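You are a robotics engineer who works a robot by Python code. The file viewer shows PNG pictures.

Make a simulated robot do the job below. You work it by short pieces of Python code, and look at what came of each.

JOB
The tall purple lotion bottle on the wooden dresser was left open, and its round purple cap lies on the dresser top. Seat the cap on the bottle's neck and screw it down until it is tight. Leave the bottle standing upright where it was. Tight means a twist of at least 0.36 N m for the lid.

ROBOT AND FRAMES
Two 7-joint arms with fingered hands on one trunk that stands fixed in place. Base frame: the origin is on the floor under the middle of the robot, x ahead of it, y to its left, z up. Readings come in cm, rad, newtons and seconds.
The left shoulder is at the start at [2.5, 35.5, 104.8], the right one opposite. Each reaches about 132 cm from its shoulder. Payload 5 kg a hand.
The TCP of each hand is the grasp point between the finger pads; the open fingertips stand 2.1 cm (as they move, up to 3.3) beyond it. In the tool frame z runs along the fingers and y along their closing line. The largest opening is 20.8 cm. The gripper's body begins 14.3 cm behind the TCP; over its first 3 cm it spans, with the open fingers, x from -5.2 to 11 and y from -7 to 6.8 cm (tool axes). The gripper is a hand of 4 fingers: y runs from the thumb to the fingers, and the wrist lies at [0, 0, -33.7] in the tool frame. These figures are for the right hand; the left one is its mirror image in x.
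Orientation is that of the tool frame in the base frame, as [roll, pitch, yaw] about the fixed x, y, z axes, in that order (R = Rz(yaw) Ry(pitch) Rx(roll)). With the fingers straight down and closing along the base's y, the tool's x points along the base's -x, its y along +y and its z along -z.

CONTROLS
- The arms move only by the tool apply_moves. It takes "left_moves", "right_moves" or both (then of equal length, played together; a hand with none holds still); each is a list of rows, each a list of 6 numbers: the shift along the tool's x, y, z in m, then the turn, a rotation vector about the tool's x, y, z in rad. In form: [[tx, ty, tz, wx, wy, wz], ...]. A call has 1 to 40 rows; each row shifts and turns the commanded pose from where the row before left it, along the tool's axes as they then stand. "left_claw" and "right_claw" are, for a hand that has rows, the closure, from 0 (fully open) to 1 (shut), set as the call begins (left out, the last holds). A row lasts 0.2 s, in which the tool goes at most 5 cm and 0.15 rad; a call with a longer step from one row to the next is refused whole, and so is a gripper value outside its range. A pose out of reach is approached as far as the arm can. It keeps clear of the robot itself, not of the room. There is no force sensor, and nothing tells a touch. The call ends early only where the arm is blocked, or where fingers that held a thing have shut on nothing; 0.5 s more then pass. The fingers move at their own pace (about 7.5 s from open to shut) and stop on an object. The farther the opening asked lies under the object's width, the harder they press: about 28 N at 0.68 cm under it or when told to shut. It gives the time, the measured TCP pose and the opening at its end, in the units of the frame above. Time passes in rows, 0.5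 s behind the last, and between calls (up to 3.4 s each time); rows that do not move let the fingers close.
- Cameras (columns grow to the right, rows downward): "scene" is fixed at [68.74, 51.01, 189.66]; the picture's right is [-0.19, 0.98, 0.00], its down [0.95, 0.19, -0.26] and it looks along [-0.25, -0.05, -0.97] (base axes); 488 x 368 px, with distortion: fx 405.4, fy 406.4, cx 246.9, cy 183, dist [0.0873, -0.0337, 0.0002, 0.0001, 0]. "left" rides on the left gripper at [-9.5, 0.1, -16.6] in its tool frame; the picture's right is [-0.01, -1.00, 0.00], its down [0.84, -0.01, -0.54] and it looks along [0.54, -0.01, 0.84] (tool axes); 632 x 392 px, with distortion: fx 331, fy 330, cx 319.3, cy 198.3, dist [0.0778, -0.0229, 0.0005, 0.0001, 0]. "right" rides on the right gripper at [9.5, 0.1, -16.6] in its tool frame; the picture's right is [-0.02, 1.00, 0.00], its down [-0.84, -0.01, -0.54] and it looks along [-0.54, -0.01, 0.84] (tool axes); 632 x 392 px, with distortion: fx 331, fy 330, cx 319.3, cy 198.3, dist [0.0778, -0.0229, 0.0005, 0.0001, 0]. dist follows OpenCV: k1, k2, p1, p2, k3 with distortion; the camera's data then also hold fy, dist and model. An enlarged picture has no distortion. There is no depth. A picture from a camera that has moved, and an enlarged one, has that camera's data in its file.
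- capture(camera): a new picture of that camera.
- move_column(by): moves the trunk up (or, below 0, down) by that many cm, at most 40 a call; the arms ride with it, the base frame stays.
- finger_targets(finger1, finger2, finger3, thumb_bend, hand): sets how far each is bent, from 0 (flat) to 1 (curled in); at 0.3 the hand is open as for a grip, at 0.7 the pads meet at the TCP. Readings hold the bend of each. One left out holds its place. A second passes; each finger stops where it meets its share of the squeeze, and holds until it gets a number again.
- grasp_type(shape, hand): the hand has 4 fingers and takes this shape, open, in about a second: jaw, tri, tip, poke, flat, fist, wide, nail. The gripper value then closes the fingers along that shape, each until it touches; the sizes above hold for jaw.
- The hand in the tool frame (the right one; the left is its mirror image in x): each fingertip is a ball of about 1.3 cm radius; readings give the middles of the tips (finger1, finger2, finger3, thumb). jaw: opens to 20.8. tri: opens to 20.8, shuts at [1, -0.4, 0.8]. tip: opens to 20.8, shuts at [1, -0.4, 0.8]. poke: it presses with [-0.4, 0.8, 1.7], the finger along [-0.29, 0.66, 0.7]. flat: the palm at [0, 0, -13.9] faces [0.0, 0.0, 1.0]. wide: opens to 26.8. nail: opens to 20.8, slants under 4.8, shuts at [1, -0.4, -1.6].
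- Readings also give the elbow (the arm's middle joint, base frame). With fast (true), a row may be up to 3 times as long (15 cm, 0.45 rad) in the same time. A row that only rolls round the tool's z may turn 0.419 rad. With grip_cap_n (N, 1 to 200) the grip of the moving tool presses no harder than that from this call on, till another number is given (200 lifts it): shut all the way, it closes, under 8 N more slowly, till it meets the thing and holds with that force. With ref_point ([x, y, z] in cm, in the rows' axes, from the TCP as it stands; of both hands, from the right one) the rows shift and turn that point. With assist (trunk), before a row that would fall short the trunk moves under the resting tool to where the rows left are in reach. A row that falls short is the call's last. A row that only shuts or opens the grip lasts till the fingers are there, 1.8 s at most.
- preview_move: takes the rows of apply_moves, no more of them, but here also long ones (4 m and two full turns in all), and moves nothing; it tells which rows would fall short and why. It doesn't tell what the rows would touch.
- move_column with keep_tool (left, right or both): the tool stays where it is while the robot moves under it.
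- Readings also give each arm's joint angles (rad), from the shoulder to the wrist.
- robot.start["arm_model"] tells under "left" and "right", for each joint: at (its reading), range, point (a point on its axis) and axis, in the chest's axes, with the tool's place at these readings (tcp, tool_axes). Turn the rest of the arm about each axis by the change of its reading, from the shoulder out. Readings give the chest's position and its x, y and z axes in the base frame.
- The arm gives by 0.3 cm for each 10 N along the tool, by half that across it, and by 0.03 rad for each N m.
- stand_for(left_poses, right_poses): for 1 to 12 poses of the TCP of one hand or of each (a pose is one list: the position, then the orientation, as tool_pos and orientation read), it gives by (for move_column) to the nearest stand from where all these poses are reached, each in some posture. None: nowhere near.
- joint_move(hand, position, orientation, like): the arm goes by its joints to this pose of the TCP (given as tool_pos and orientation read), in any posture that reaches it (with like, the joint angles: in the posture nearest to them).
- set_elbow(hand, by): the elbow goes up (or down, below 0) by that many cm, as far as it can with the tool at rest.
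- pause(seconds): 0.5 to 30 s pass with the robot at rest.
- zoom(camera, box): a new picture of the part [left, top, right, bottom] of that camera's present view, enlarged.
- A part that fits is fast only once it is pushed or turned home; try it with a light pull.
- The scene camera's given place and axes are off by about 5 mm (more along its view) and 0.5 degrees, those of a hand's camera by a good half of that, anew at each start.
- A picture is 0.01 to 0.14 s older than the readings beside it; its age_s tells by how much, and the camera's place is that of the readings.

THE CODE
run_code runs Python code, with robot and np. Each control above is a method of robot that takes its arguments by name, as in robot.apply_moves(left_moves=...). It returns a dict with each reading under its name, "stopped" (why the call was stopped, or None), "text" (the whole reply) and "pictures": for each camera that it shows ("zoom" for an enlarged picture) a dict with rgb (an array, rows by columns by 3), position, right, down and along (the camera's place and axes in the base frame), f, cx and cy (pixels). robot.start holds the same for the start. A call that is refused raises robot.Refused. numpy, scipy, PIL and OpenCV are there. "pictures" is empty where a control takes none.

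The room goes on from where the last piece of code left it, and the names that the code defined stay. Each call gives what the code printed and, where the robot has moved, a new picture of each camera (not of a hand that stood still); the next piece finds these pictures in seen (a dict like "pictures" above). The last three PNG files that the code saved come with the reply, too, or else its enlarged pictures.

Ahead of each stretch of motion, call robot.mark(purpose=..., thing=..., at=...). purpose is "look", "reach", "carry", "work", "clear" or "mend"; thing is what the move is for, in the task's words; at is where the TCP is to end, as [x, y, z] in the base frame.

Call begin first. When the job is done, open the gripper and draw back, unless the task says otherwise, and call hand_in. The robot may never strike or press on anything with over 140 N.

Request:
begin()

```text
The code runs in /workdir/runs/start0.
time: 0.0
left_tool_pos: [46.43, 80.63, 117.15]
left_orientation: [-3.141, -0.002, -2.442]
left_width: 20.76
left_shape: jaw
left_bend: [0.3, 0.3, 0.3, 0.3]
left_fingertips: [[-2.98, 11.69, 0.75], [2.89, 11.69, 0.77], [2.9, -11.72, 0.82], [-2.89, -11.69, 0.8]]
left_joint angles: [0.159, 2.332, -0.051, 1.459, -0.826, 1.751, -0.988]
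left_elbow: [1.22, 72.53, 140.11]
right_tool_pos: [44.92, 12.91, 121.88]
right_orientation: [3.141, 0.001, -2.443]
right_width: 20.81
right_shape: jaw
right_bend: [0.3, 0.3, 0.3, 0.3]
right_fingertips: [[2.86, 11.62, 0.98], [-2.89, 11.55, 0.93], [-2.9, -11.59, 0.91], [2.97, -11.73, 0.81]]
right_joint angles: [2.173, -0.061, -1.166, 1.318, 2.103, -2.011, -0.648]
right_elbow: [43.84, -29.04, 133.86]
trunk travel left (down, up): [-42.6, 19.5]
chest position: [0.43, 0.09, 104.88]
chest axes: [[0.9998, 0.0, -0.0181], [0.0, 1.0, 0.0], [0.0181, 0.0, 0.9998]]
at 0 s; pictures: scene, right, left
```

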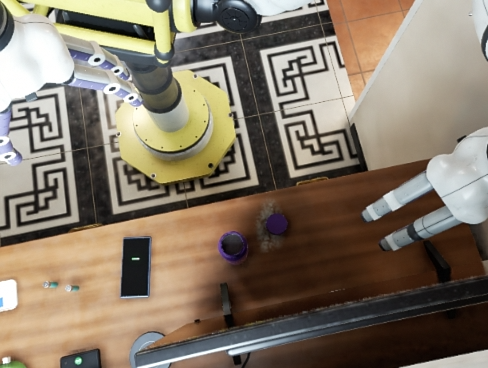

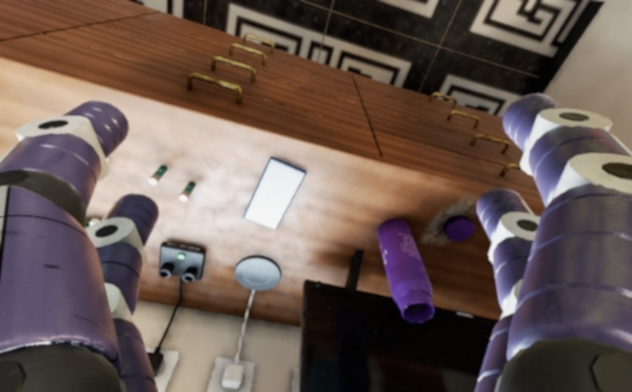

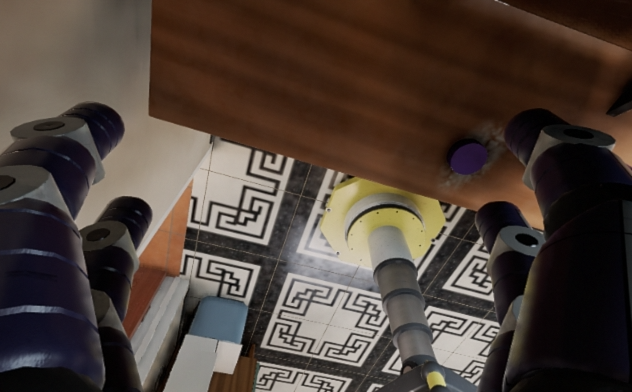

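```python
import numpy as np, cv2, json
from PIL import Image
S=robot.start
print(S.keys())
for c,p in S['pictures'].items():
    print(c,{k:(v if k!='rgb' else v.shape) for k,v in p.items()})
print(json.dumps(S['arm_model']))
Z={}
Z['s']=robot.zoom(camera='scene',box=[205,195,305,275])['pictures']['zoom']
Z['r']=robot.zoom(camera='right',box=[355,195,505,335])['pictures']['zoom']
Z['l']=robot.zoom(camera='left',box=[415,115,525,195])['pictures']['zoom']
for k,p in Z.items():
    print(k,{a:(v if a!='rgb' else v.shape) for a,v in p.items()})
    Image.fromarray(p['rgb']).save(f'z_{k}.png')
```

```text
dict_keys(['stopped', 'text', 'time', 'left_tool_pos', 'left_orientation', 'left_width', 'left_shape', 'left_bend', 'left_fingertips', 'left_joint angles', 'left_elbow', 'right_tool_pos', 'right_orientation', 'right_width', 'right_shape', 'right_bend', 'right_fingertips', 'right_joint angles', 'right_elbow', 'trunk travel left (down, up)', 'chest position', 'chest axes', 'pictures', 'arm_model'])
scene {'position': array([ 68.74,  51.01, 189.66]), 'right': array([-0.1918,  0.9814,  0.    ]), 'down': array([ 0.9488,  0.1854, -0.2558]), 'along': array([-0.2511, -0.0491, -0.9667]), 'f': 405.4, 'cx': 246.9, 'cy': 183.0, 'fy': 406.4, 'dist': array([ 0.0873, -0.0337,  0.0002,  0.0001,  0.    ]), 'model': 'radial', 'age_s': 0.043, 'rgb': (368, 488, 3)}
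right {'position': array([ 37.62,   7.09, 138.51]), 'right': array([-0.6326,  0.7745, -0.0009]), 'down': array([0.6516, 0.5328, 0.5399]), 'along': array([ 0.4186,  0.341 , -0.8417]), 'f': 331.0, 'cx': 319.3, 'cy': 198.3, 'fy': 330.0, 'dist': array([ 0.0778, -0.0229,  0.0005,  0.0001,  0.    ]), 'model': 'radial', 'age_s': 0.045, 'rgb': (392, 632, 3)}
left {'position': array([ 53.67,  86.79, 133.82]), 'right': array([ 6.554e-01, -7.553e-01, -4.000e-04]), 'down': array([-0.6366, -0.5526,  0.5378]), 'along': array([-0.4065, -0.3522, -0.843 ]), 'f': 331.0, 'cx': 319.3, 'cy': 198.3, 'fy': 330.0, 'dist': array([ 0.0778, -0.0229,  0.0005,  0.0001,  0.    ]), 'model': 'radial', 'age_s': 0.038, 'rgb': (392, 632, 3)}
{"left": {"at": [0.15882, 2.33193, -0.04992, 1.45927, -0.82572, 1.75091, -0.98855], "range": [[-1.15192, 2.96706], [-0.40143, 2.56563], [-2.56563, 2.56563], [0.03491, 2.51327], [-2.86234, 2.86234], [-2.00713, 2.00713], [-3.00197, 3.00197]], "point": [[2.0, 26.86, 0.0], [2.0, 35.53, 0.0], [0.34, 46.6, 10.41], [0.13, 72.56, 35.16], [13.98, 76.95, 40.6], [45.12, 80.62, 46.9], [45.22, 80.62, 41.41]], "axis": [[0.0, -1.0, 0.0], [0.9874, 0.0, 0.1581], [0.109, -0.724, -0.6811], [0.065, 0.6889, -0.7219], [-0.9736, -0.1148, -0.1972], [-0.1168, 0.9932, -0.0019], [-0.0184, -0.0003, 0.9998]], "slides": [false, false, false, false, false, false, false], "tcp": [45.74, 80.63, 13.2], "tool_axes": [[-0.7651, -0.6437, -0.0143], [-0.6436, 0.7653, -0.0117], [0.0184, 0.0003, -0.9998]]}, "right": {"at": [2.17363, -0.06144, -1.16658, 1.31755, 2.1026, -2.0101, -0.64699], "range": [[-1.15192, 2.96706], [-0.40143, 2.56563], [-2.56563, 2.56563], [0.03491, 2.51327], [-2.86234, 2.86234], [-2.00713, 2.00713], [-3.00197, 3.00197]], "point": [[2.0, -26.86, 0.0], [2.0, -35.53, 0.0], [14.57, -34.59,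 8.65], [42.9, -28.99, 29.92], [45.28, -16.01, 38.08], [43.53, 12.9, 51.65], [43.63, 12.9, 46.15]], "axis": [[0.0, -1.0, 0.0], [0.567, 0.0, -0.8237], [0.8222, 0.0615, 0.5659], [-0.5014, -0.3925, 0.7711], [-0.0549, 0.9038, 0.4244], [0.9985, 0.0521, 0.0181], [0.0182, 0.0001, -0.9998]], "slides": [false, false, false, false, false, false, false], "tcp": [44.14, 12.9, 17.94], "tool_axes": [[-0.7653, -0.6435, -0.0139], [-0.6434, 0.7654, -0.0116], [0.0182, 0.0001, -0.9998]]}}
s {'position': array([ 68.74,  51.01, 189.66]), 'right': array([-0.1918,  0.9814,  0.    ]), 'down': array([ 0.9488,  0.1854, -0.2558]), 'along': array([-0.2511, -0.0491, -0.9667]), 'f': 1900.4, 'cx': 206.0, 'cy': -56.0, 'age_s': 0.043, 'rgb': (372, 488, 3)}
r {'position': array([ 37.62,   7.09, 138.51]), 'right': array([-0.6326,  0.7745, -0.0009]), 'down': array([0.6516, 0.5328, 0.5399]), 'along': array([ 0.4186,  0.341 , -0.8417]), 'f': 930.5, 'cx': 10.8, 'cy': 9.1, 'age_s': 0.045, 'rgb': (389, 632, 3)}
l {'position': array([ 53.67,  86.79, 133.82]), 'right': array([ 6.554e-01, -7.553e-01, -4.000e-04]), 'down': array([-0.6366, -0.5526,  0.5378]), 'along': array([-0.4065, -0.3522, -0.843 ]), 'f': 1622.4, 'cx': -407.7, 'cy': 405.4, 'age_s': 0.038, 'rgb': (389, 632, 3)}
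at 0 s; pictures: z_s.png, z_r.png, z_l.png
```

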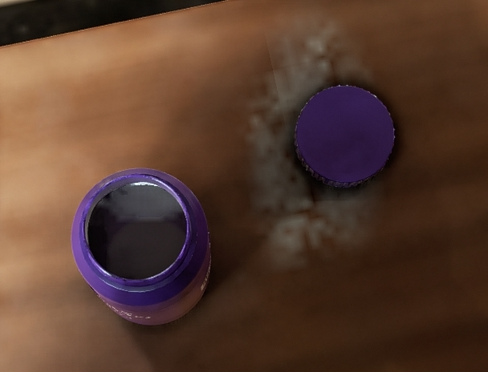

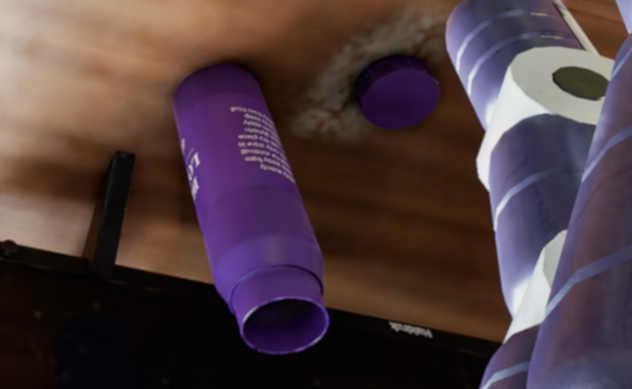

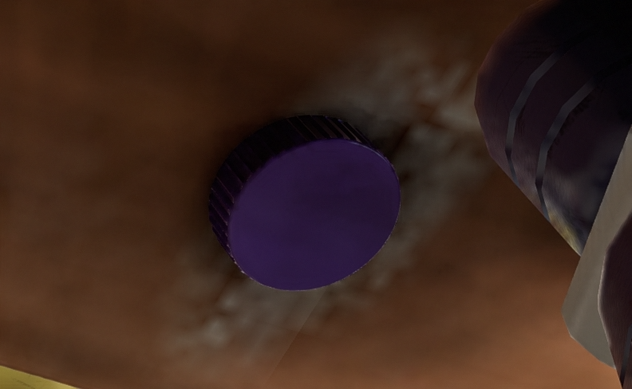

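```python
from scipy.spatial.transform import Rotation as Rot
from scipy.optimize import least_squares
def ray(p,u,v):
    if 'dist' in p:
        K=np.array([[p['f'],0,p['cx']],[0,p['fy'],p['cy']],[0,0,1]])
        x,y=cv2.undistortPoints(np.array([[[u,v]]],float),K,np.array(p['dist']))[0,0]
    else:
        x=(u-p['cx'])/p['f'];y=(v-p['cy'])/p['f']
    d=np.array(p['along'])+x*np.array(p['right'])+y*np.array(p['down'])
    return np.array(p['position'],float),d/np.linalg.norm(d)
def proj(p,X):
    X=np.atleast_2d(X)-np.array(p['position'])
    x=X@p['right'];y=X@p['down'];z=X@p['along']
    x=x/z;y=y/z
    if 'dist' in p:
        k1,k2,p1,p2,k3=p['dist'];r2=x*x+y*y
        g=1+k1*r2+k2*r2*r2+k3*r2**3
        x,y=x*g+2*p1*x*y+p2*(r2+2*x*x),y*g+p1*(r2+2*y*y)+2*p2*x*y
    return np.stack([p['cx']+p['f']*x,p['cy']+p.get('fy',p['f'])*y],1)
def tri(*obs):
    A=np.zeros((3,3));b=np.zeros(3);rs=[ray(*o) for o in obs]
    for o,d in rs:
        M=np.eye(3)-np.outer(d,d);A+=M;b+=M@o
    X=np.linalg.solve(A,b)
    return X.round(2),[round(float(np.linalg.norm(np.cross(X-o,d))),2) for o,d in rs]
def onz(p,u,v,z):
    o,d=ray(p,u,v);return o+d*(z-o[2])/d[2]
print('cap',tri((Z['s'],344.5,134),(Z['r'],399,99),(Z['l'],315,214)))
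print('mouth',tri((Z['s'],137.5,229.5),(Z['r'],284.5,325.5)))
P0=S['pictures']
for c in P0: Image.fromarray(P0[c]['rgb']).resize((P0[c]['rgb'].shape[1]*2,P0[c]['rgb'].shape[0]*2),Image.LANCZOS).save(f'f_{c}.png')
```

```text
cap (array([51.56, 54.66, 86.67]), [0.77, 0.61, 0.25])
mouth (array([ 60.56,  45.95, 104.67]), [0.5, 0.5])
at 0 s; pictures: f_scene.png, f_right.png, f_left.png
```

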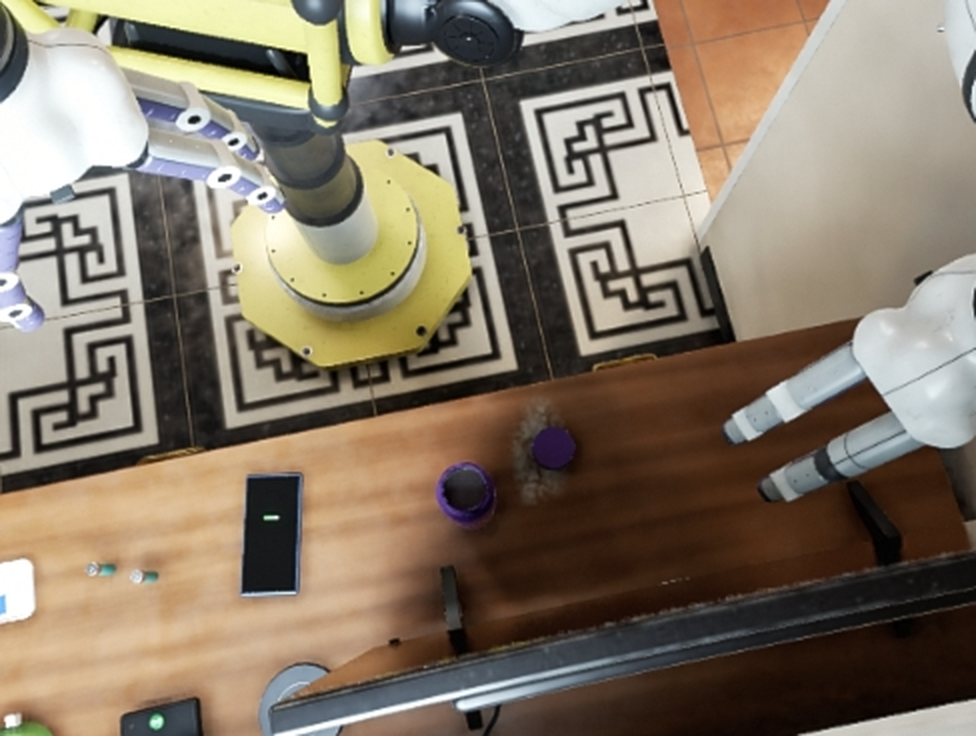

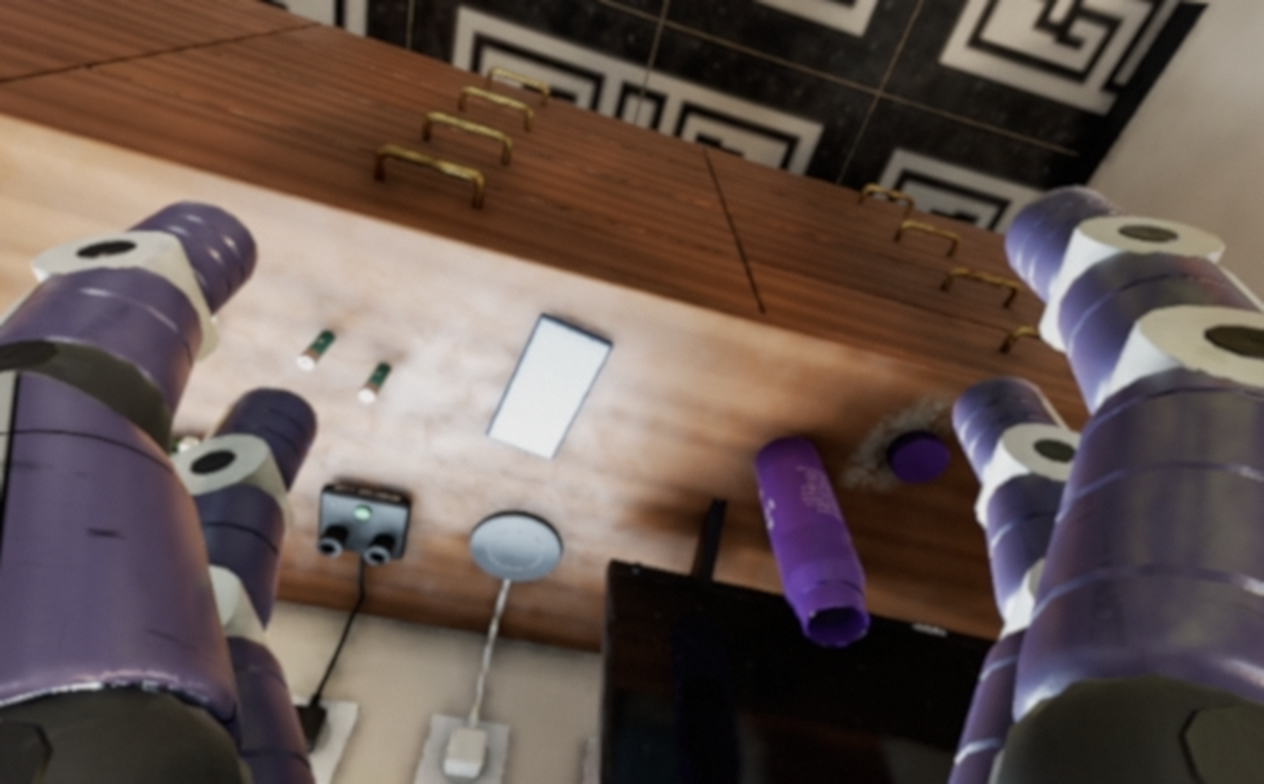

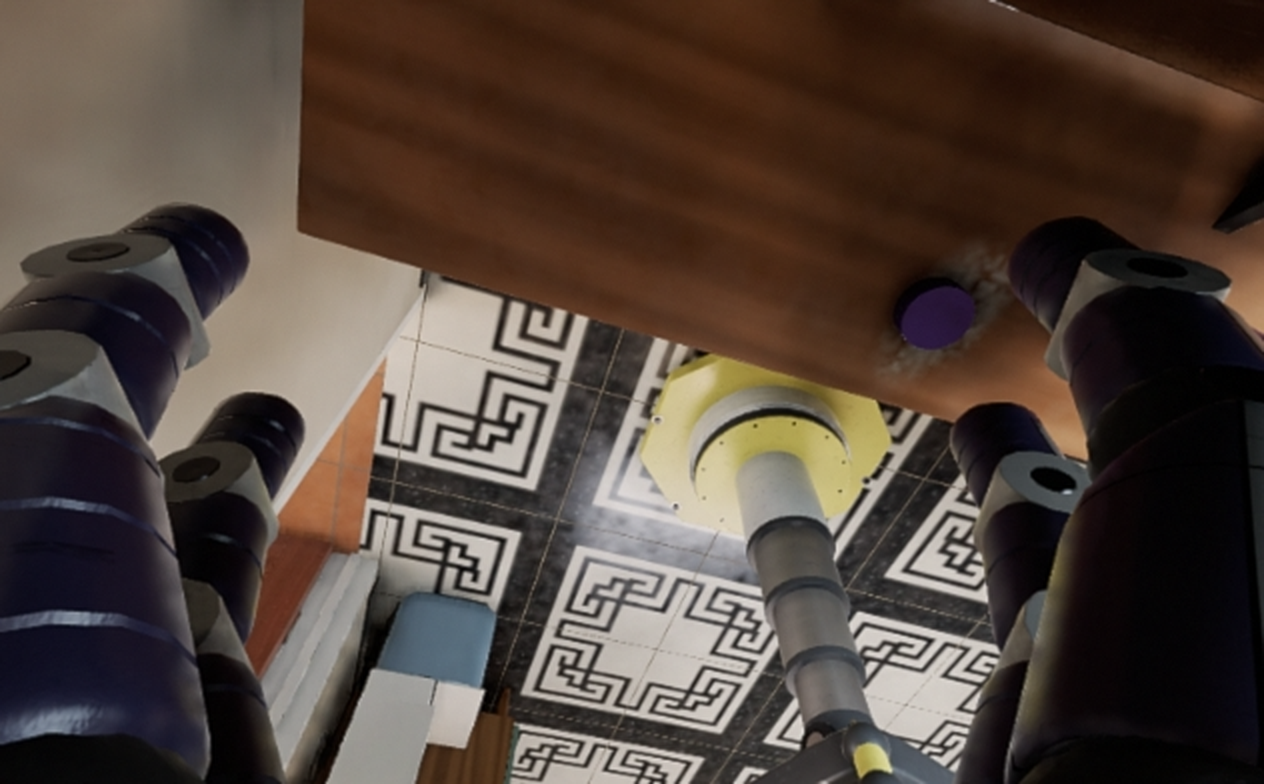

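```python
s,r,l=P0['scene'],P0['right'],P0['left']
def h(u,v):return ((u+.5)/2-.5,(v+.5)/2-.5)
print('phone c1',tri((s,*h(247,474)),(r,*h(542,313))))
print('phone c2',tri((s,*h(302,472)),(r,*h(614,342))))
print('phone c3',tri((s,*h(299,594)),(r,*h(552,459))))
print('phone c4',tri((s,*h(241,595)),(r,*h(486,433))))
print('tv foot',tri((s,*h(448,567)),(r,*h(719,501))))
print('tv foot l',tri((s,*h(453,567)),(l,*h(1216,224))))
for z in (88,90,92): print('tv bottom corner',z,onz(r,*h(610,561),z).round(1),onz(s,*h(380,645),z).round(1))
for z in (125,130,135,140): print('tv top',z,onz(s,*h(273,705),z).round(1),onz(s,*h(975,553),z).round(1))
print('edge',onz(s,*h(0,492),84.7),onz(s,*h(850,320),84.7),onz(l,*h(299,230),84.7))
print('foot2',onz(s,*h(855,483),85))
Z['s2']=robot.zoom(camera='scene',box=[195,215,275,277])['pictures']['zoom']
Z['r2']=robot.zoom(camera='right',box=[365,270,470,335])['pictures']['zoom']
Z['r3']=robot.zoom(camera='right',box=[372,200,482,268])['pictures']['zoom']
for k in ('s2','r2','r3'):
    im=Z[k]['rgb'];Image.fromarray(im).resize((im.shape[1]*2,im.shape[0]*2),Image.LANCZOS).save(f'z_{k}.png')
```

```text
phone c1 (array([62.05, 16.93, 85.41]), [0.74, 0.74])
phone c2 (array([60.5 , 23.66, 85.01]), [0.7, 0.7])
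phone c3 (array([75.  , 27.1 , 85.12]), [0.75, 0.75])
phone c4 (array([76.35, 20.18, 85.23]), [0.76, 0.76])
tv foot (array([68.62, 44.44, 84.62]), [0.82, 0.82])
tv foot l (array([68.06, 45.72, 86.23]), [0.2, 0.2])
tv bottom corner 88 [80.9 38.4 88. ] [78.1 39.1 88. ]
tv bottom corner 90 [79.2 37.1 90. ] [77.9 39.4 90. ]
tv bottom corner 92 [77.5 35.9 92. ] [77.7 39.6 92. ]
tv top 125 [ 80.1  36.8 125. ] [ 59.3  86.2 125. ]
tv top 130 [ 79.2  37.9 130. ] [ 60.   83.5 130. ]
tv top 135 [ 78.3  39.  135. ] [ 60.7  80.8 135. ]
tv top 140 [ 77.5  40.1 140. ] [ 61.5  78.1 140. ]
edge [ 69.27432038 -11.9975417   84.7       ] [26.03494665 91.17778148 84.7       ] [24.57416325 95.07109065 84.7       ]
foot2 [47.72750553 93.41355039 85.        ]
at 0 s; pictures: z_s2.png, z_r2.png, z_r3.png
```

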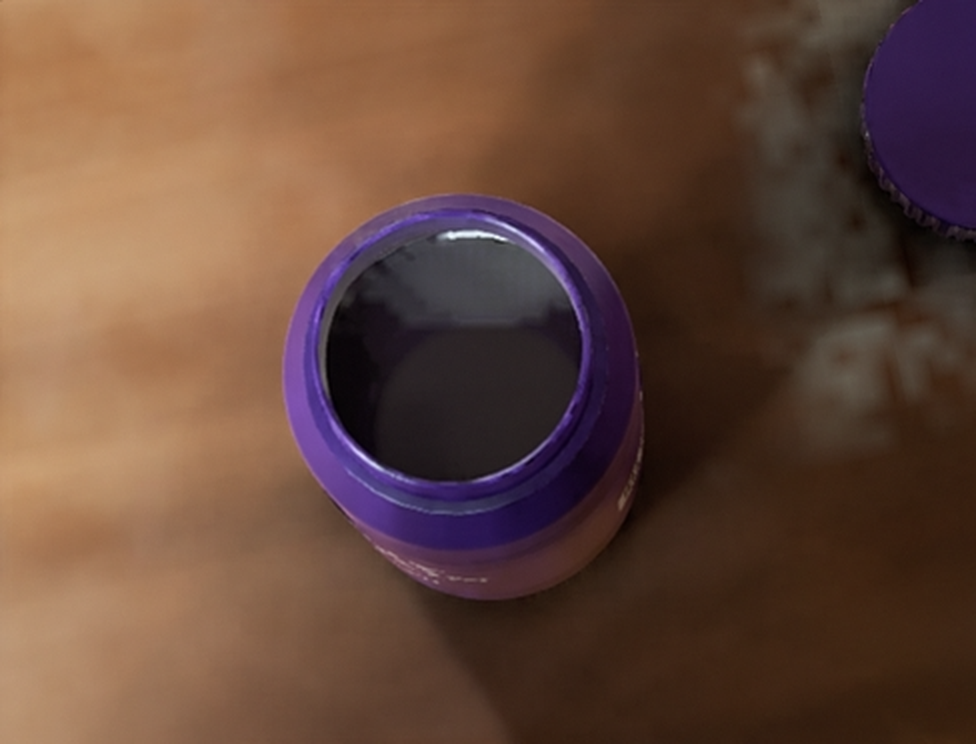

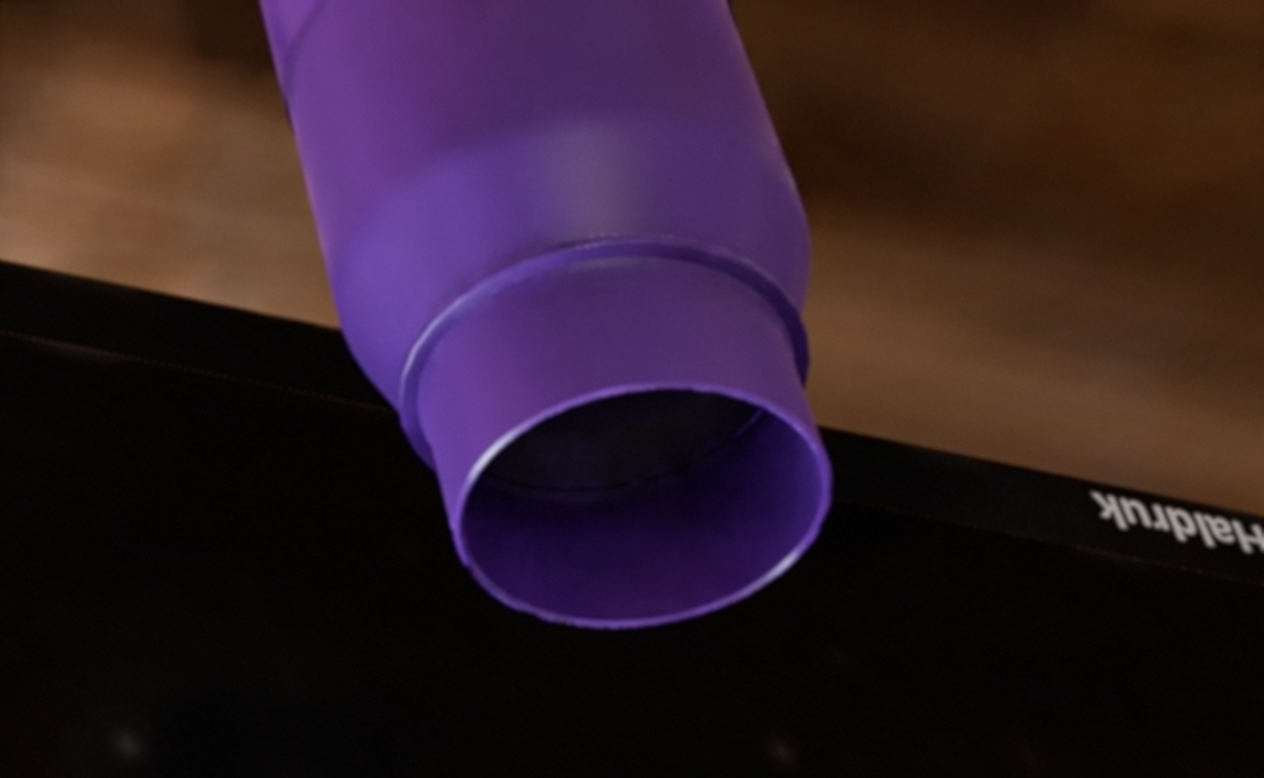

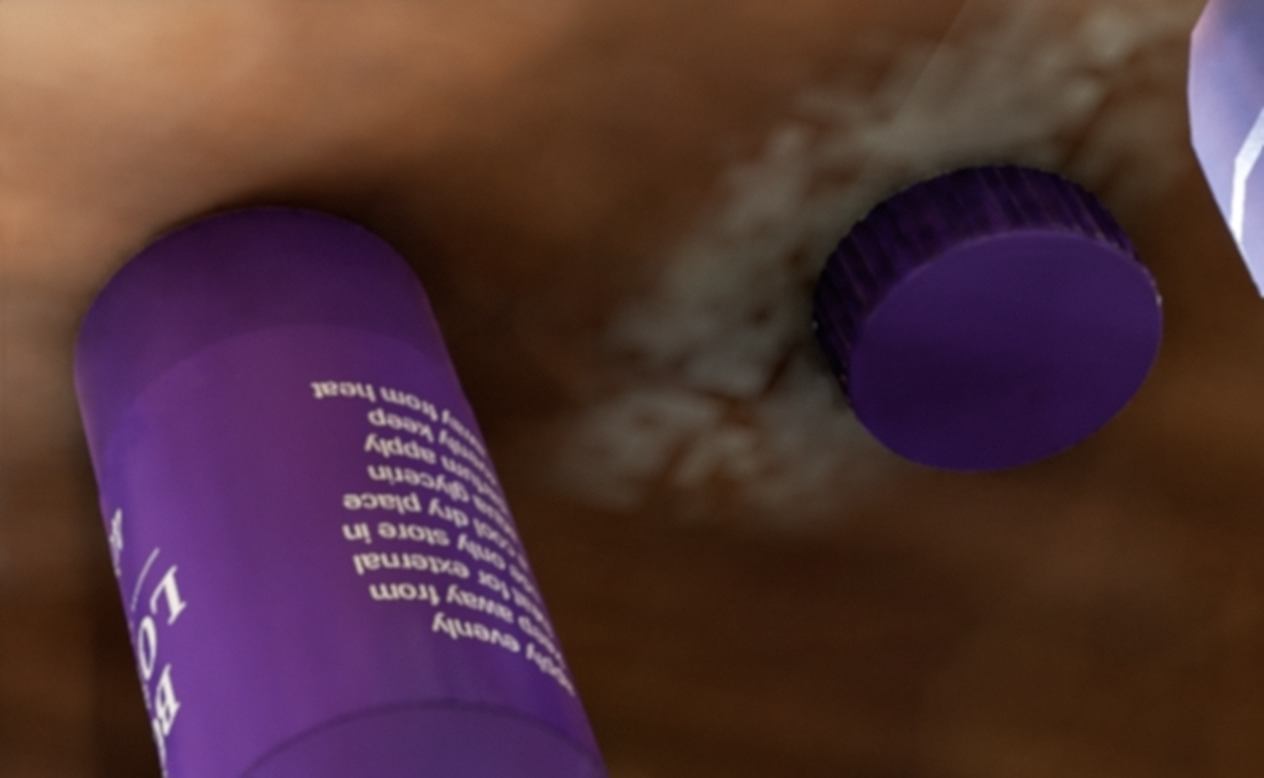

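```python
def up(p,name,k=2,gain=1.0):
    im=p['rgb']
    if gain!=1: im=(255*(im/255.)**(1/gain)).astype(np.uint8)
    Image.fromarray(im).resize((im.shape[1]*k,im.shape[0]*k),Image.LANCZOS).save(name)
def zoom(cam,box): return robot.zoom(camera=cam,box=[int(b) for b in box])['pictures']['zoom']
print('logo',tri((s,*h(675,580)),(r,*h(929,629))),tri((s,*h(675,580)),(r,*h(929,629)),(l,*h(997,2))))
Z['tv']=zoom('scene',[120,220,330,368]);up(Z['tv'],'a.png',2,1.5)
Z['rh']=zoom('scene',[0,0,200,180]);up(Z['rh'],'b.png')
Z['lh']=zoom('scene',[330,100,488,300]);up(Z['lh'],'c.png')
```

```text
logo (array([64.84, 71.57, 89.42]), [0.71, 0.71]) (array([64.83, 71.01, 90.16]), [0.95, 0.65, 0.42])
at 0 s; pictures: a.png, b.png, c.png
```

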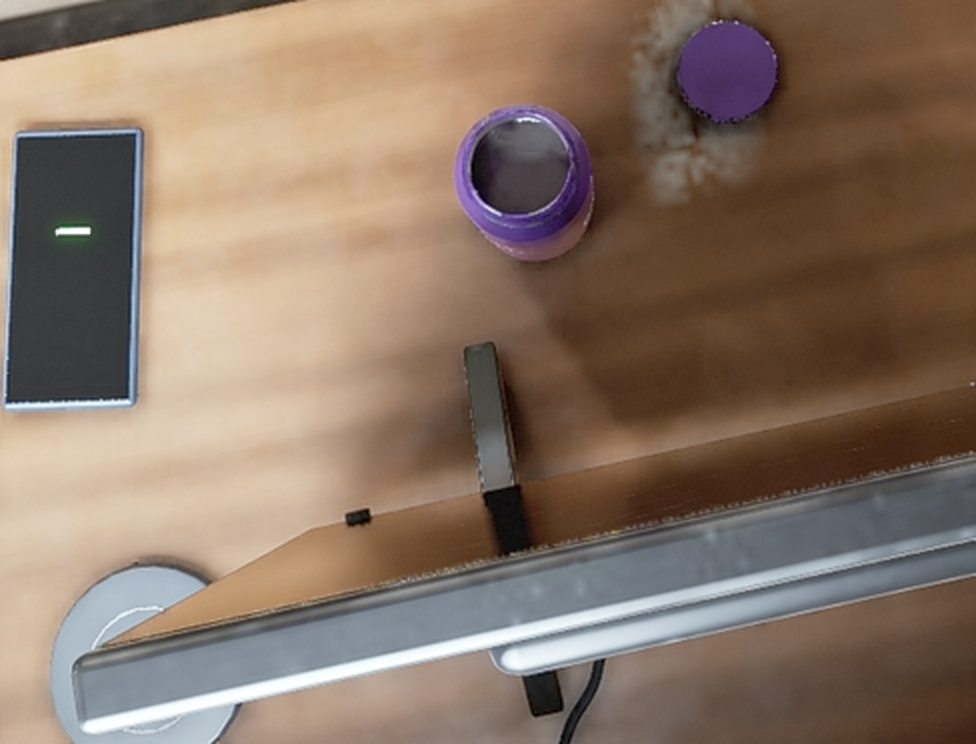

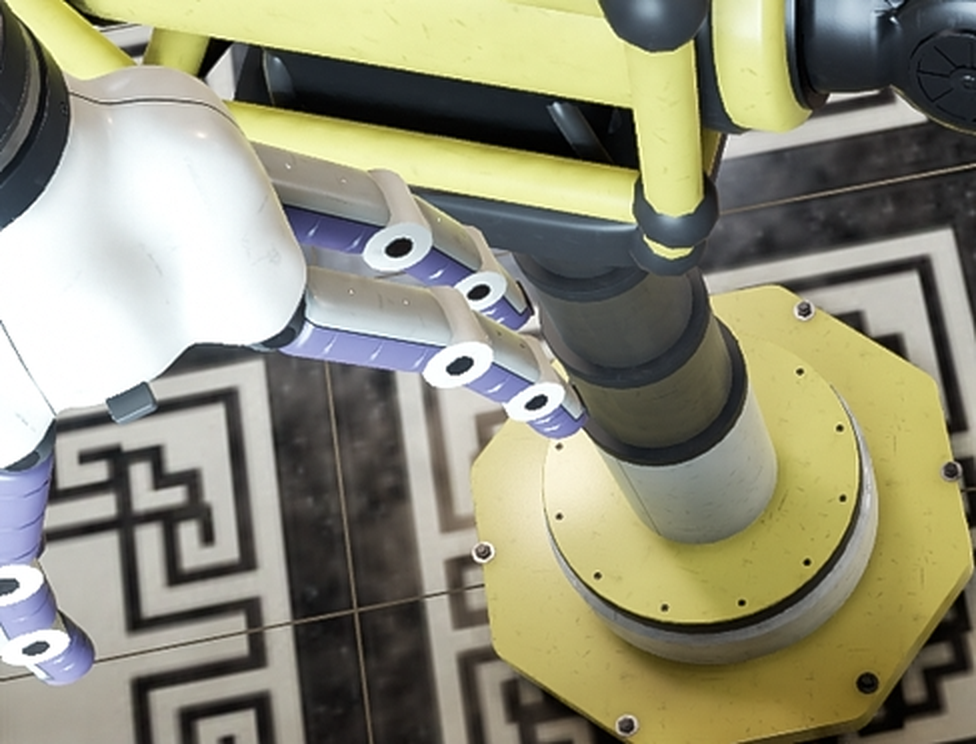

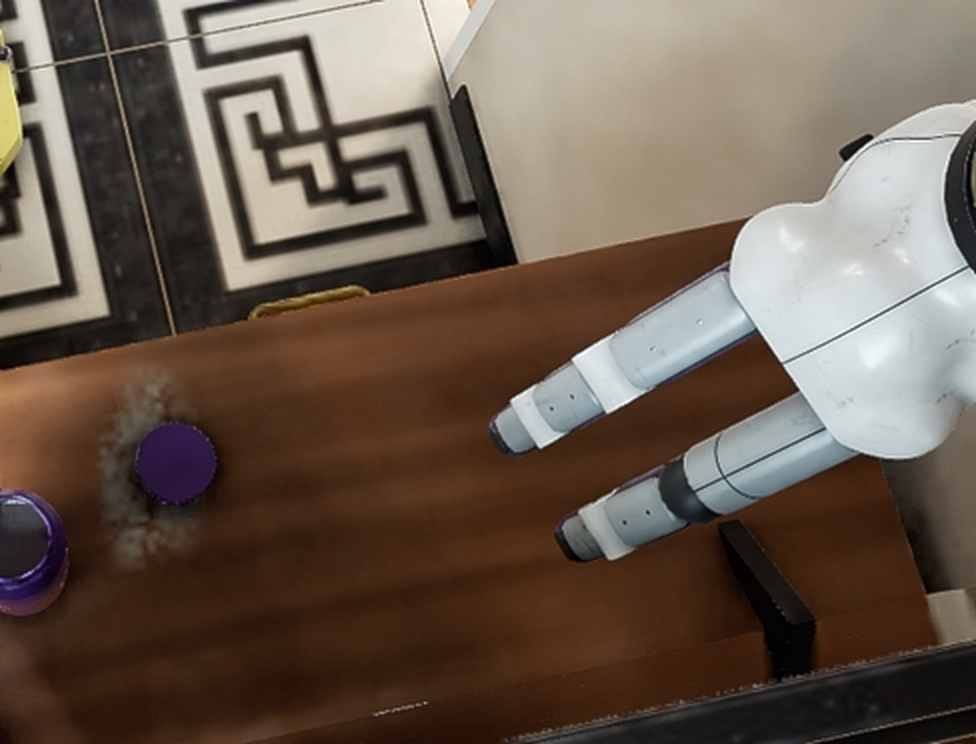

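```python
tvb,res=tri((Z['tv'],*h(312,528)),(r,*h(610,561)));print(tvb,res)
o,d=ray(Z['tv'],*h(78,657))
t=np.dot(tvb[:2]-o[:2],d[:2])/np.dot(d[:2],d[:2]);print('top',o+t*d)
a=onz(Z['tv'],*h(312,528),89.5);b=onz(Z['tv'],*h(975,385),89.5);print(a,b)
e=(b-a)/np.linalg.norm(b-a);n=np.array([e[1],-e[0],0]);print(n,np.degrees(np.arctan2(n[1],n[0])))
m=onz(Z['s'],137.5,229.5,104.7);print(m,'dist to TV',(a-m)@n)
for z in (128,132,136):print(z,(onz(Z['tv'],*h(500,560),z)-m)@n)
def circ(p,pts,z):
    Q=np.array([onz(p,*h(*q),z)[:2] for q in pts])
    f=least_squares(lambda v:np.linalg.norm(Q-v[:2],axis=1)-v[2],[*Q.mean(0),2.5])
    return f.x.round(2),np.abs(f.fun).max().round(3)
print('mouth r',circ(Z['r2'],[(454,525),(500,440),(650,383),(780,410),(831,485),(780,576),(610,630),(500,598)],104.7))
for z in (102.4,102.7,103):print('neck base',z,circ(Z['r2'],[(418,400),(450,325),(540,270),(640,255),(740,280),(790,330)],z))
for z in (84,84.5,85):print('bottle base',z,circ(Z['r3'],[(76,350),(110,280),(190,225),(280,206),(370,230),(420,285)],z))
print('cap top r',circ(Z['r3'],[(851,372),(900,277),(1030,231),(1130,258),(1161,325),(1100,425),(975,469),(880,435)],86.7))
for z in (84.4,84.7,85):print('cap base',z,circ(Z['r3'],[(815,310),(850,230),(920,182),(1000,166),(1080,188)],z))
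def hh(u,v):return (2*u+.5,2*v+.5)
print('cap top l',circ(Z['l'],[hh(*q) for q in [(229,232),(258,170),(330,139),(385,157),(401,197),(365,264),(300,290),(245,272)]],86.7))
for z in (84.4,84.7,85):print('cap base l',z,circ(Z['l'],[hh(*q) for q in [(209,205),(225,158),(262,127),(310,115),(345,121)]],z))
print('cap s',circ(Z['s'],[hh(*q) for q in [(295,134),(344,85),(394,134),(344,183)]],86.7))
print('body s',circ(Z['s2'],[(283,370),(460,193),(637,370),(460,549)],100.3))
```

```text
[78.96 38.06 89.42] [0.92, 0.92]
top [ 79.0032848   38.09439593 131.40867903]
[78.30206904 38.73775687 89.5       ] [65.07343753 70.34543433 89.5       ]
[0.92246686 0.38607627 0.        ] 22.710572672026665
[ 60.1481502   46.22397072 104.7       ] dist to TV 13.856139053994344
128 14.372449082960689
132 14.074104612443668
136 13.775760141926629
mouth r (array([60.97, 45.64,  2.4 ]), np.float64(0.027))
neck base 102.4 (array([61.15, 45.96,  2.5 ]), np.float64(0.014))
neck base 102.7 (array([60.96, 45.63,  2.48]), np.float64(0.014))
neck base 103 (array([60.76, 45.31,  2.46]), np.float64(0.013))
bottle base 84 (array([61.24, 46.02,  3.21]), np.float64(0.032))
bottle base 84.5 (array([61.02, 45.66,  3.18]), np.float64(0.032))
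bottle base 85 (array([60.8 , 45.3 ,  3.15]), np.float64(0.031))
cap top r (array([51.86, 54.16,  2.62]), np.float64(0.061))
cap base 84.4 (array([52.01, 54.54,  2.65]), np.float64(0.003))
cap base 84.7 (array([51.93, 54.28,  2.63]), np.float64(0.003))
cap base 85 (array([51.85, 54.02,  2.62]), np.float64(0.003))
cap top l (array([51.55, 54.33,  2.68]), np.float64(0.014))
cap base l 84.4 (array([51.53, 54.11,  2.71]), np.float64(0.03))
cap base l 84.7 (array([51.54, 54.31,  2.7 ]), np.float64(0.03))
cap base l 85 (array([51.55, 54.51,  2.68]), np.float64(0.03))
cap s (array([51.06, 55.26,  2.7 ]), np.float64(0.003))
body s (array([59.98, 46.13,  3.2 ]), np.float64(0.001))
at 0 s; pictures: none, as the robot has not moved
```

```python
from scipy.spatial.transform import Slerp
def pose(rd,hd): return np.array(rd[hd+'_tool_pos'],float),Rot.from_euler('xyz',rd[hd+'_orientation'])
CMD={hd:pose(S,hd) for hd in ('left','right')}
def Rdown(camaz):   # left hand, fingers down, camera toward azimuth (deg)
    return Rot.from_euler('xyz',[np.pi,0,np.radians(camaz-180)])
def Rside(az,pitch): # right hand, camera below
    a,p=np.radians([az,pitch])
    z=np.array([np.cos(a)*np.cos(p),np.sin(a)*np.cos(p),-np.sin(p)]);y=np.array([-np.sin(a),np.cos(a),0])
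    return Rot.from_matrix(np.stack([np.cross(y,z),y,z],1))
def ease(n):
    t=np.arange(1,n+1)/n;return t*t*(3-2*t)
def bez(P,t):
    P=[np.array(p,float) for p in P]
    while len(P)>1:P=[a*(1-t)+b*t for a,b in zip(P[:-1],P[1:])]
    return P[0]
def path(start,pts,R1,n):
    sl=Slerp([0,1],Rot.concatenate([start[1],R1]))
    return [(bez([start[0]]+list(pts),t),sl(min(t,1))) for t in ease(n)]
def rows(start,poses):
    out=[];p,R=start
    for q,Q in poses:
        out.append([float(x) for x in (*(R.inv().apply(q-p)/100),*(R.inv()*Q).as_rotvec())]);p,R=q,Q
    return out
LOG=[]
def go(left=None,right=None,**kw):
    global RD
    a={}
    if left:a['left_moves']=rows(CMD['left'],left)
    if right:a['right_moves']=rows(CMD['right'],right)
    RD=robot.apply_moves(**a,**kw)
    if left:CMD['left']=left[-1]
    if right:CMD['right']=right[-1]
    LOG.append((RD,dict(CMD)))
    print(RD['text'])
    for hd in CMD:
        p,R=pose(RD,hd);print(hd,'err',(p-CMD[hd][0]).round(2),(R*CMD[hd][1].inv()).as_rotvec().round(4))
    return RD
BOT=np.array([60.6,45.8]);CAP=np.array([51.6,54.4])
ua=np.array([np.cos(np.radians(45)),np.sin(np.radians(45))])
L1=path(CMD['left'],[[*(CAP+[-1,3]),114],[*CAP,96]],Rdown(135),26)
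R1=path(CMD['right'],[[42,25,110],[*(BOT-19*ua),100]],Rside(45,25),26)
R2=path(R1[-1],[[*(BOT-1.4*ua),95.6]],Rside(45,8),12)
print(robot.preview_move(left_moves=rows(CMD['left'],L1),right_moves=rows(CMD['right'],R1))['text'])
print(robot.preview_move(right_moves=rows(CMD['right'],R1+R2))['text'])
Lall=L1[3::4]+[L1[-1],(np.array([*CAP,87.5]),Rdown(135)),(np.array([*CAP,109]),Rdown(150)),(np.array([*BOT,109]),Rdown(180))]+[(np.array([*BOT,107]),Rdown(a)) for a in range(190,290,10)]
print(len(Lall),robot.preview_move(left_moves=rows(CMD['left'],Lall))['text'])
```

```text
every row is in reach
left fingertips at the last pose, as now bent (base frame): [[41.3, 48.2, 95.1], [45.4, 44.1, 95.1], [61.9, 60.6, 95.2], [57.8, 64.7, 95.2]]
right fingertips at the last pose, as now bent (base frame): [[38.6, 40.2, 97.0], [40.4, 42.0, 102.2], [56.8, 25.6, 102.2], [55.0, 23.7, 96.9]]
every row is in reach
right fingertips at the last pose, as now bent (base frame): [[51.7, 53.3, 92.6], [52.3, 53.9, 98.3], [68.7, 37.5, 98.3], [68.1, 36.8, 92.5]]
20 left hand would fall short: row 17, 18, 19, 20 (row 17: joint 2, 7 at its end (1 is at the shoulder); short by 0.1 cm and 0.175 rad; another posture of the arm reaches the last pose; with assist the robot looks for a place from which the rows are in reach)
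left fingertips at the last pose, as now bent (base frame): [[72.6, 45.0, 106.2], [71.6, 50.7, 106.2], [48.6, 46.6, 106.1], [49.6, 40.9, 106.1]]
at 0 s; pictures: scene
```

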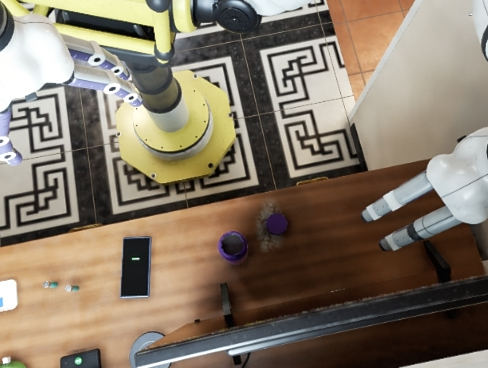

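```python
print('wall',onz(s,*h(722,342),0).round(1),onz(s,*h(700,256),0).round(1),onz(l,*h(424,286),0).round(1))
Lall=L1[3::4]+[L1[-1],(np.array([*CAP,87.5]),Rdown(135)),(np.array([*CAP,109]),Rdown(170)),(np.array([*BOT,109]),Rdown(230))]+[(np.array([*BOT,107]),Rdown(a)) for a in range(215,-130,-15)]
print(len(Lall),robot.preview_move(left_moves=rows(CMD['left'],Lall))['text'])
for i,(p,R) in enumerate(L1):
    w=max(6.5,20.8*(1-max(0,(i+1)*.2-.3)/7.5))
    T=np.array([p+R.apply([sx*2.9,sy*(w/2+1.3),1.5]) for sx in(-1,1) for sy in(-1,1)])
    if i%3==1:print(i,p.round(1),round(w,1),np.linalg.norm(T[:,:2]-BOT,axis=1).min().round(1),((a-T)@n).min().round(1),((a-p-R.apply([-11,0,-16]))@n).round(1))
```

```text
wall [ 2.9 94.3 -0. ] [-18.2  86.2   0. ] [-19.7  84.4   0. ]
33 every row is in reach
left fingertips at the last pose, as now bent (base frame): [[70.0, 38.2, 106.1], [72.4, 43.5, 106.2], [51.2, 53.4, 106.1], [48.8, 48.1, 106.1]]
1 [ 46.6  79.9 117. ] 20.5 25.0 6.9 3.0
4 [ 47.2  76.3 116.4] 18.9 22.5 6.8 4.3
7 [ 48.2  71.2 115. ] 17.2 18.8 6.8 6.7
10 [ 49.2  65.7 112.5] 15.5 15.4 7.4 10.0
13 [ 50.1  61.  109. ] 13.9 12.9 8.7 13.7
16 [ 50.8  57.6 104.8] 12.2 11.6 10.5 17.3
19 [ 51.3  55.6 100.6] 10.5 11.0 11.5 20.2
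22 [51.5 54.6 97.3] 8.9 10.9 12.2 22.1
25 [51.6 54.4 96. ] 7.2 10.6 12.9 22.8
at 0 s; pictures: scene
```

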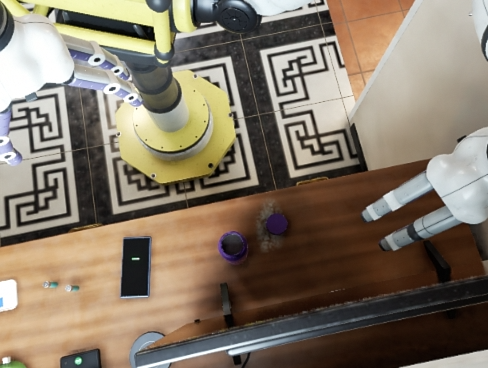

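```python
robot.mark(purpose='reach',thing='round purple cap',at=[51.6,54.4,96])
go(L1,R1,left_claw=0.68,right_claw=0.47)
```

```text
time: 5.7
left_tool_pos: [51.58, 54.34, 95.85]
left_orientation: [3.14, 0.008, -0.789]
left_width: 6.56
left_shape: jaw
left_bend: [0.57, 0.57, 0.57, 0.57]
left_fingertips: [[-2.88, 4.59, 0.85], [2.88, 4.55, 0.93], [2.88, -4.53, 0.93], [-2.88, -4.62, 0.89]]
left_joint angles: [-0.079, 2.299, 0.204, 2.026, -0.881, 1.333, 1.264]
left_elbow: [9.25, 73.11, 138.6]
right_tool_pos: [47.16, 32.26, 99.98]
right_orientation: [-3.132, 1.13, -2.35]
right_width: 11.03
right_shape: jaw
right_bend: [0.49, 0.49, 0.49, 0.49]
right_fingertips: [[2.9, 6.77, 0.78], [-2.87, 6.75, 0.7], [-2.96, -6.72, 0.86], [2.89, -6.87, 0.9]]
right_joint angles: [2.068, -0.061, -1.618, 2.164, 0.742, -1.26, 0.213]
right_elbow: [47.56, -28.81, 127.94]
left joints allow a turn about the tool's z of: [4.538, -1.92]
right joints allow a turn about the tool's z of: [3.316, -2.269]
trunk travel left (down, up): [-42.6, 19.5]
chest position: [0.45, 0.08, 104.84]
chest axes: [[0.9998, 0.0, -0.0184], [0.0001, 1.0, 0.0001], [0.0184, -0.0001, 0.9998]]
left err [-0.02 -0.06 -0.15] [ 0.0045  0.0068 -0.0036]
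right err [-0.   -0.1  -0.02] [-0.006   0.0003 -0.0025]
at 6 s; pictures: scene, right, left
```

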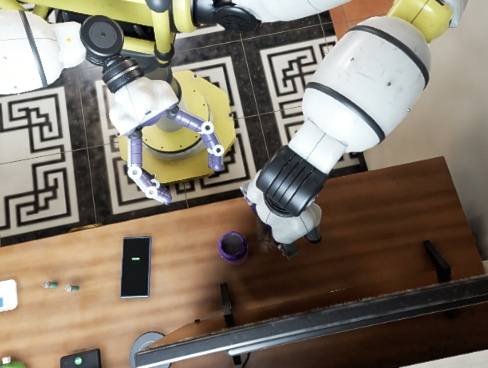

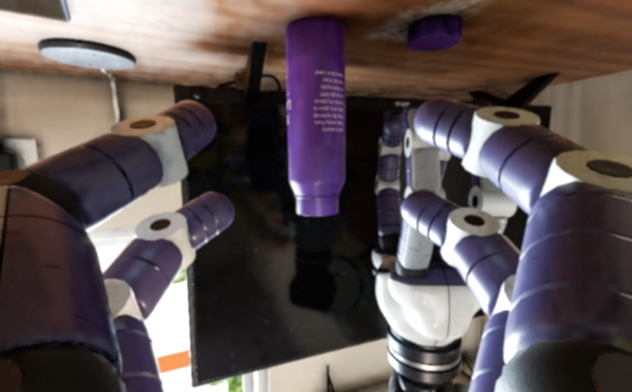

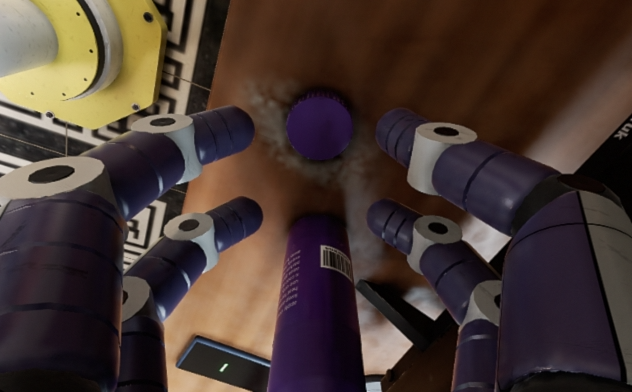

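```python
P1=dict(seen);RD1=RD
Z['l1']=zoom('left',[255,80,385,168]);up(Z['l1'],'a.png',2,1.5)
Z['r4']=zoom('right',[275,0,475,100]);up(Z['r4'],'b.png',2,1.3)
Z['r5']=zoom('right',[262,160,372,228]);up(Z['r5'],'c.png',2,1.3)
```

```text
at 6 s; pictures: a.png, b.png, c.png
```

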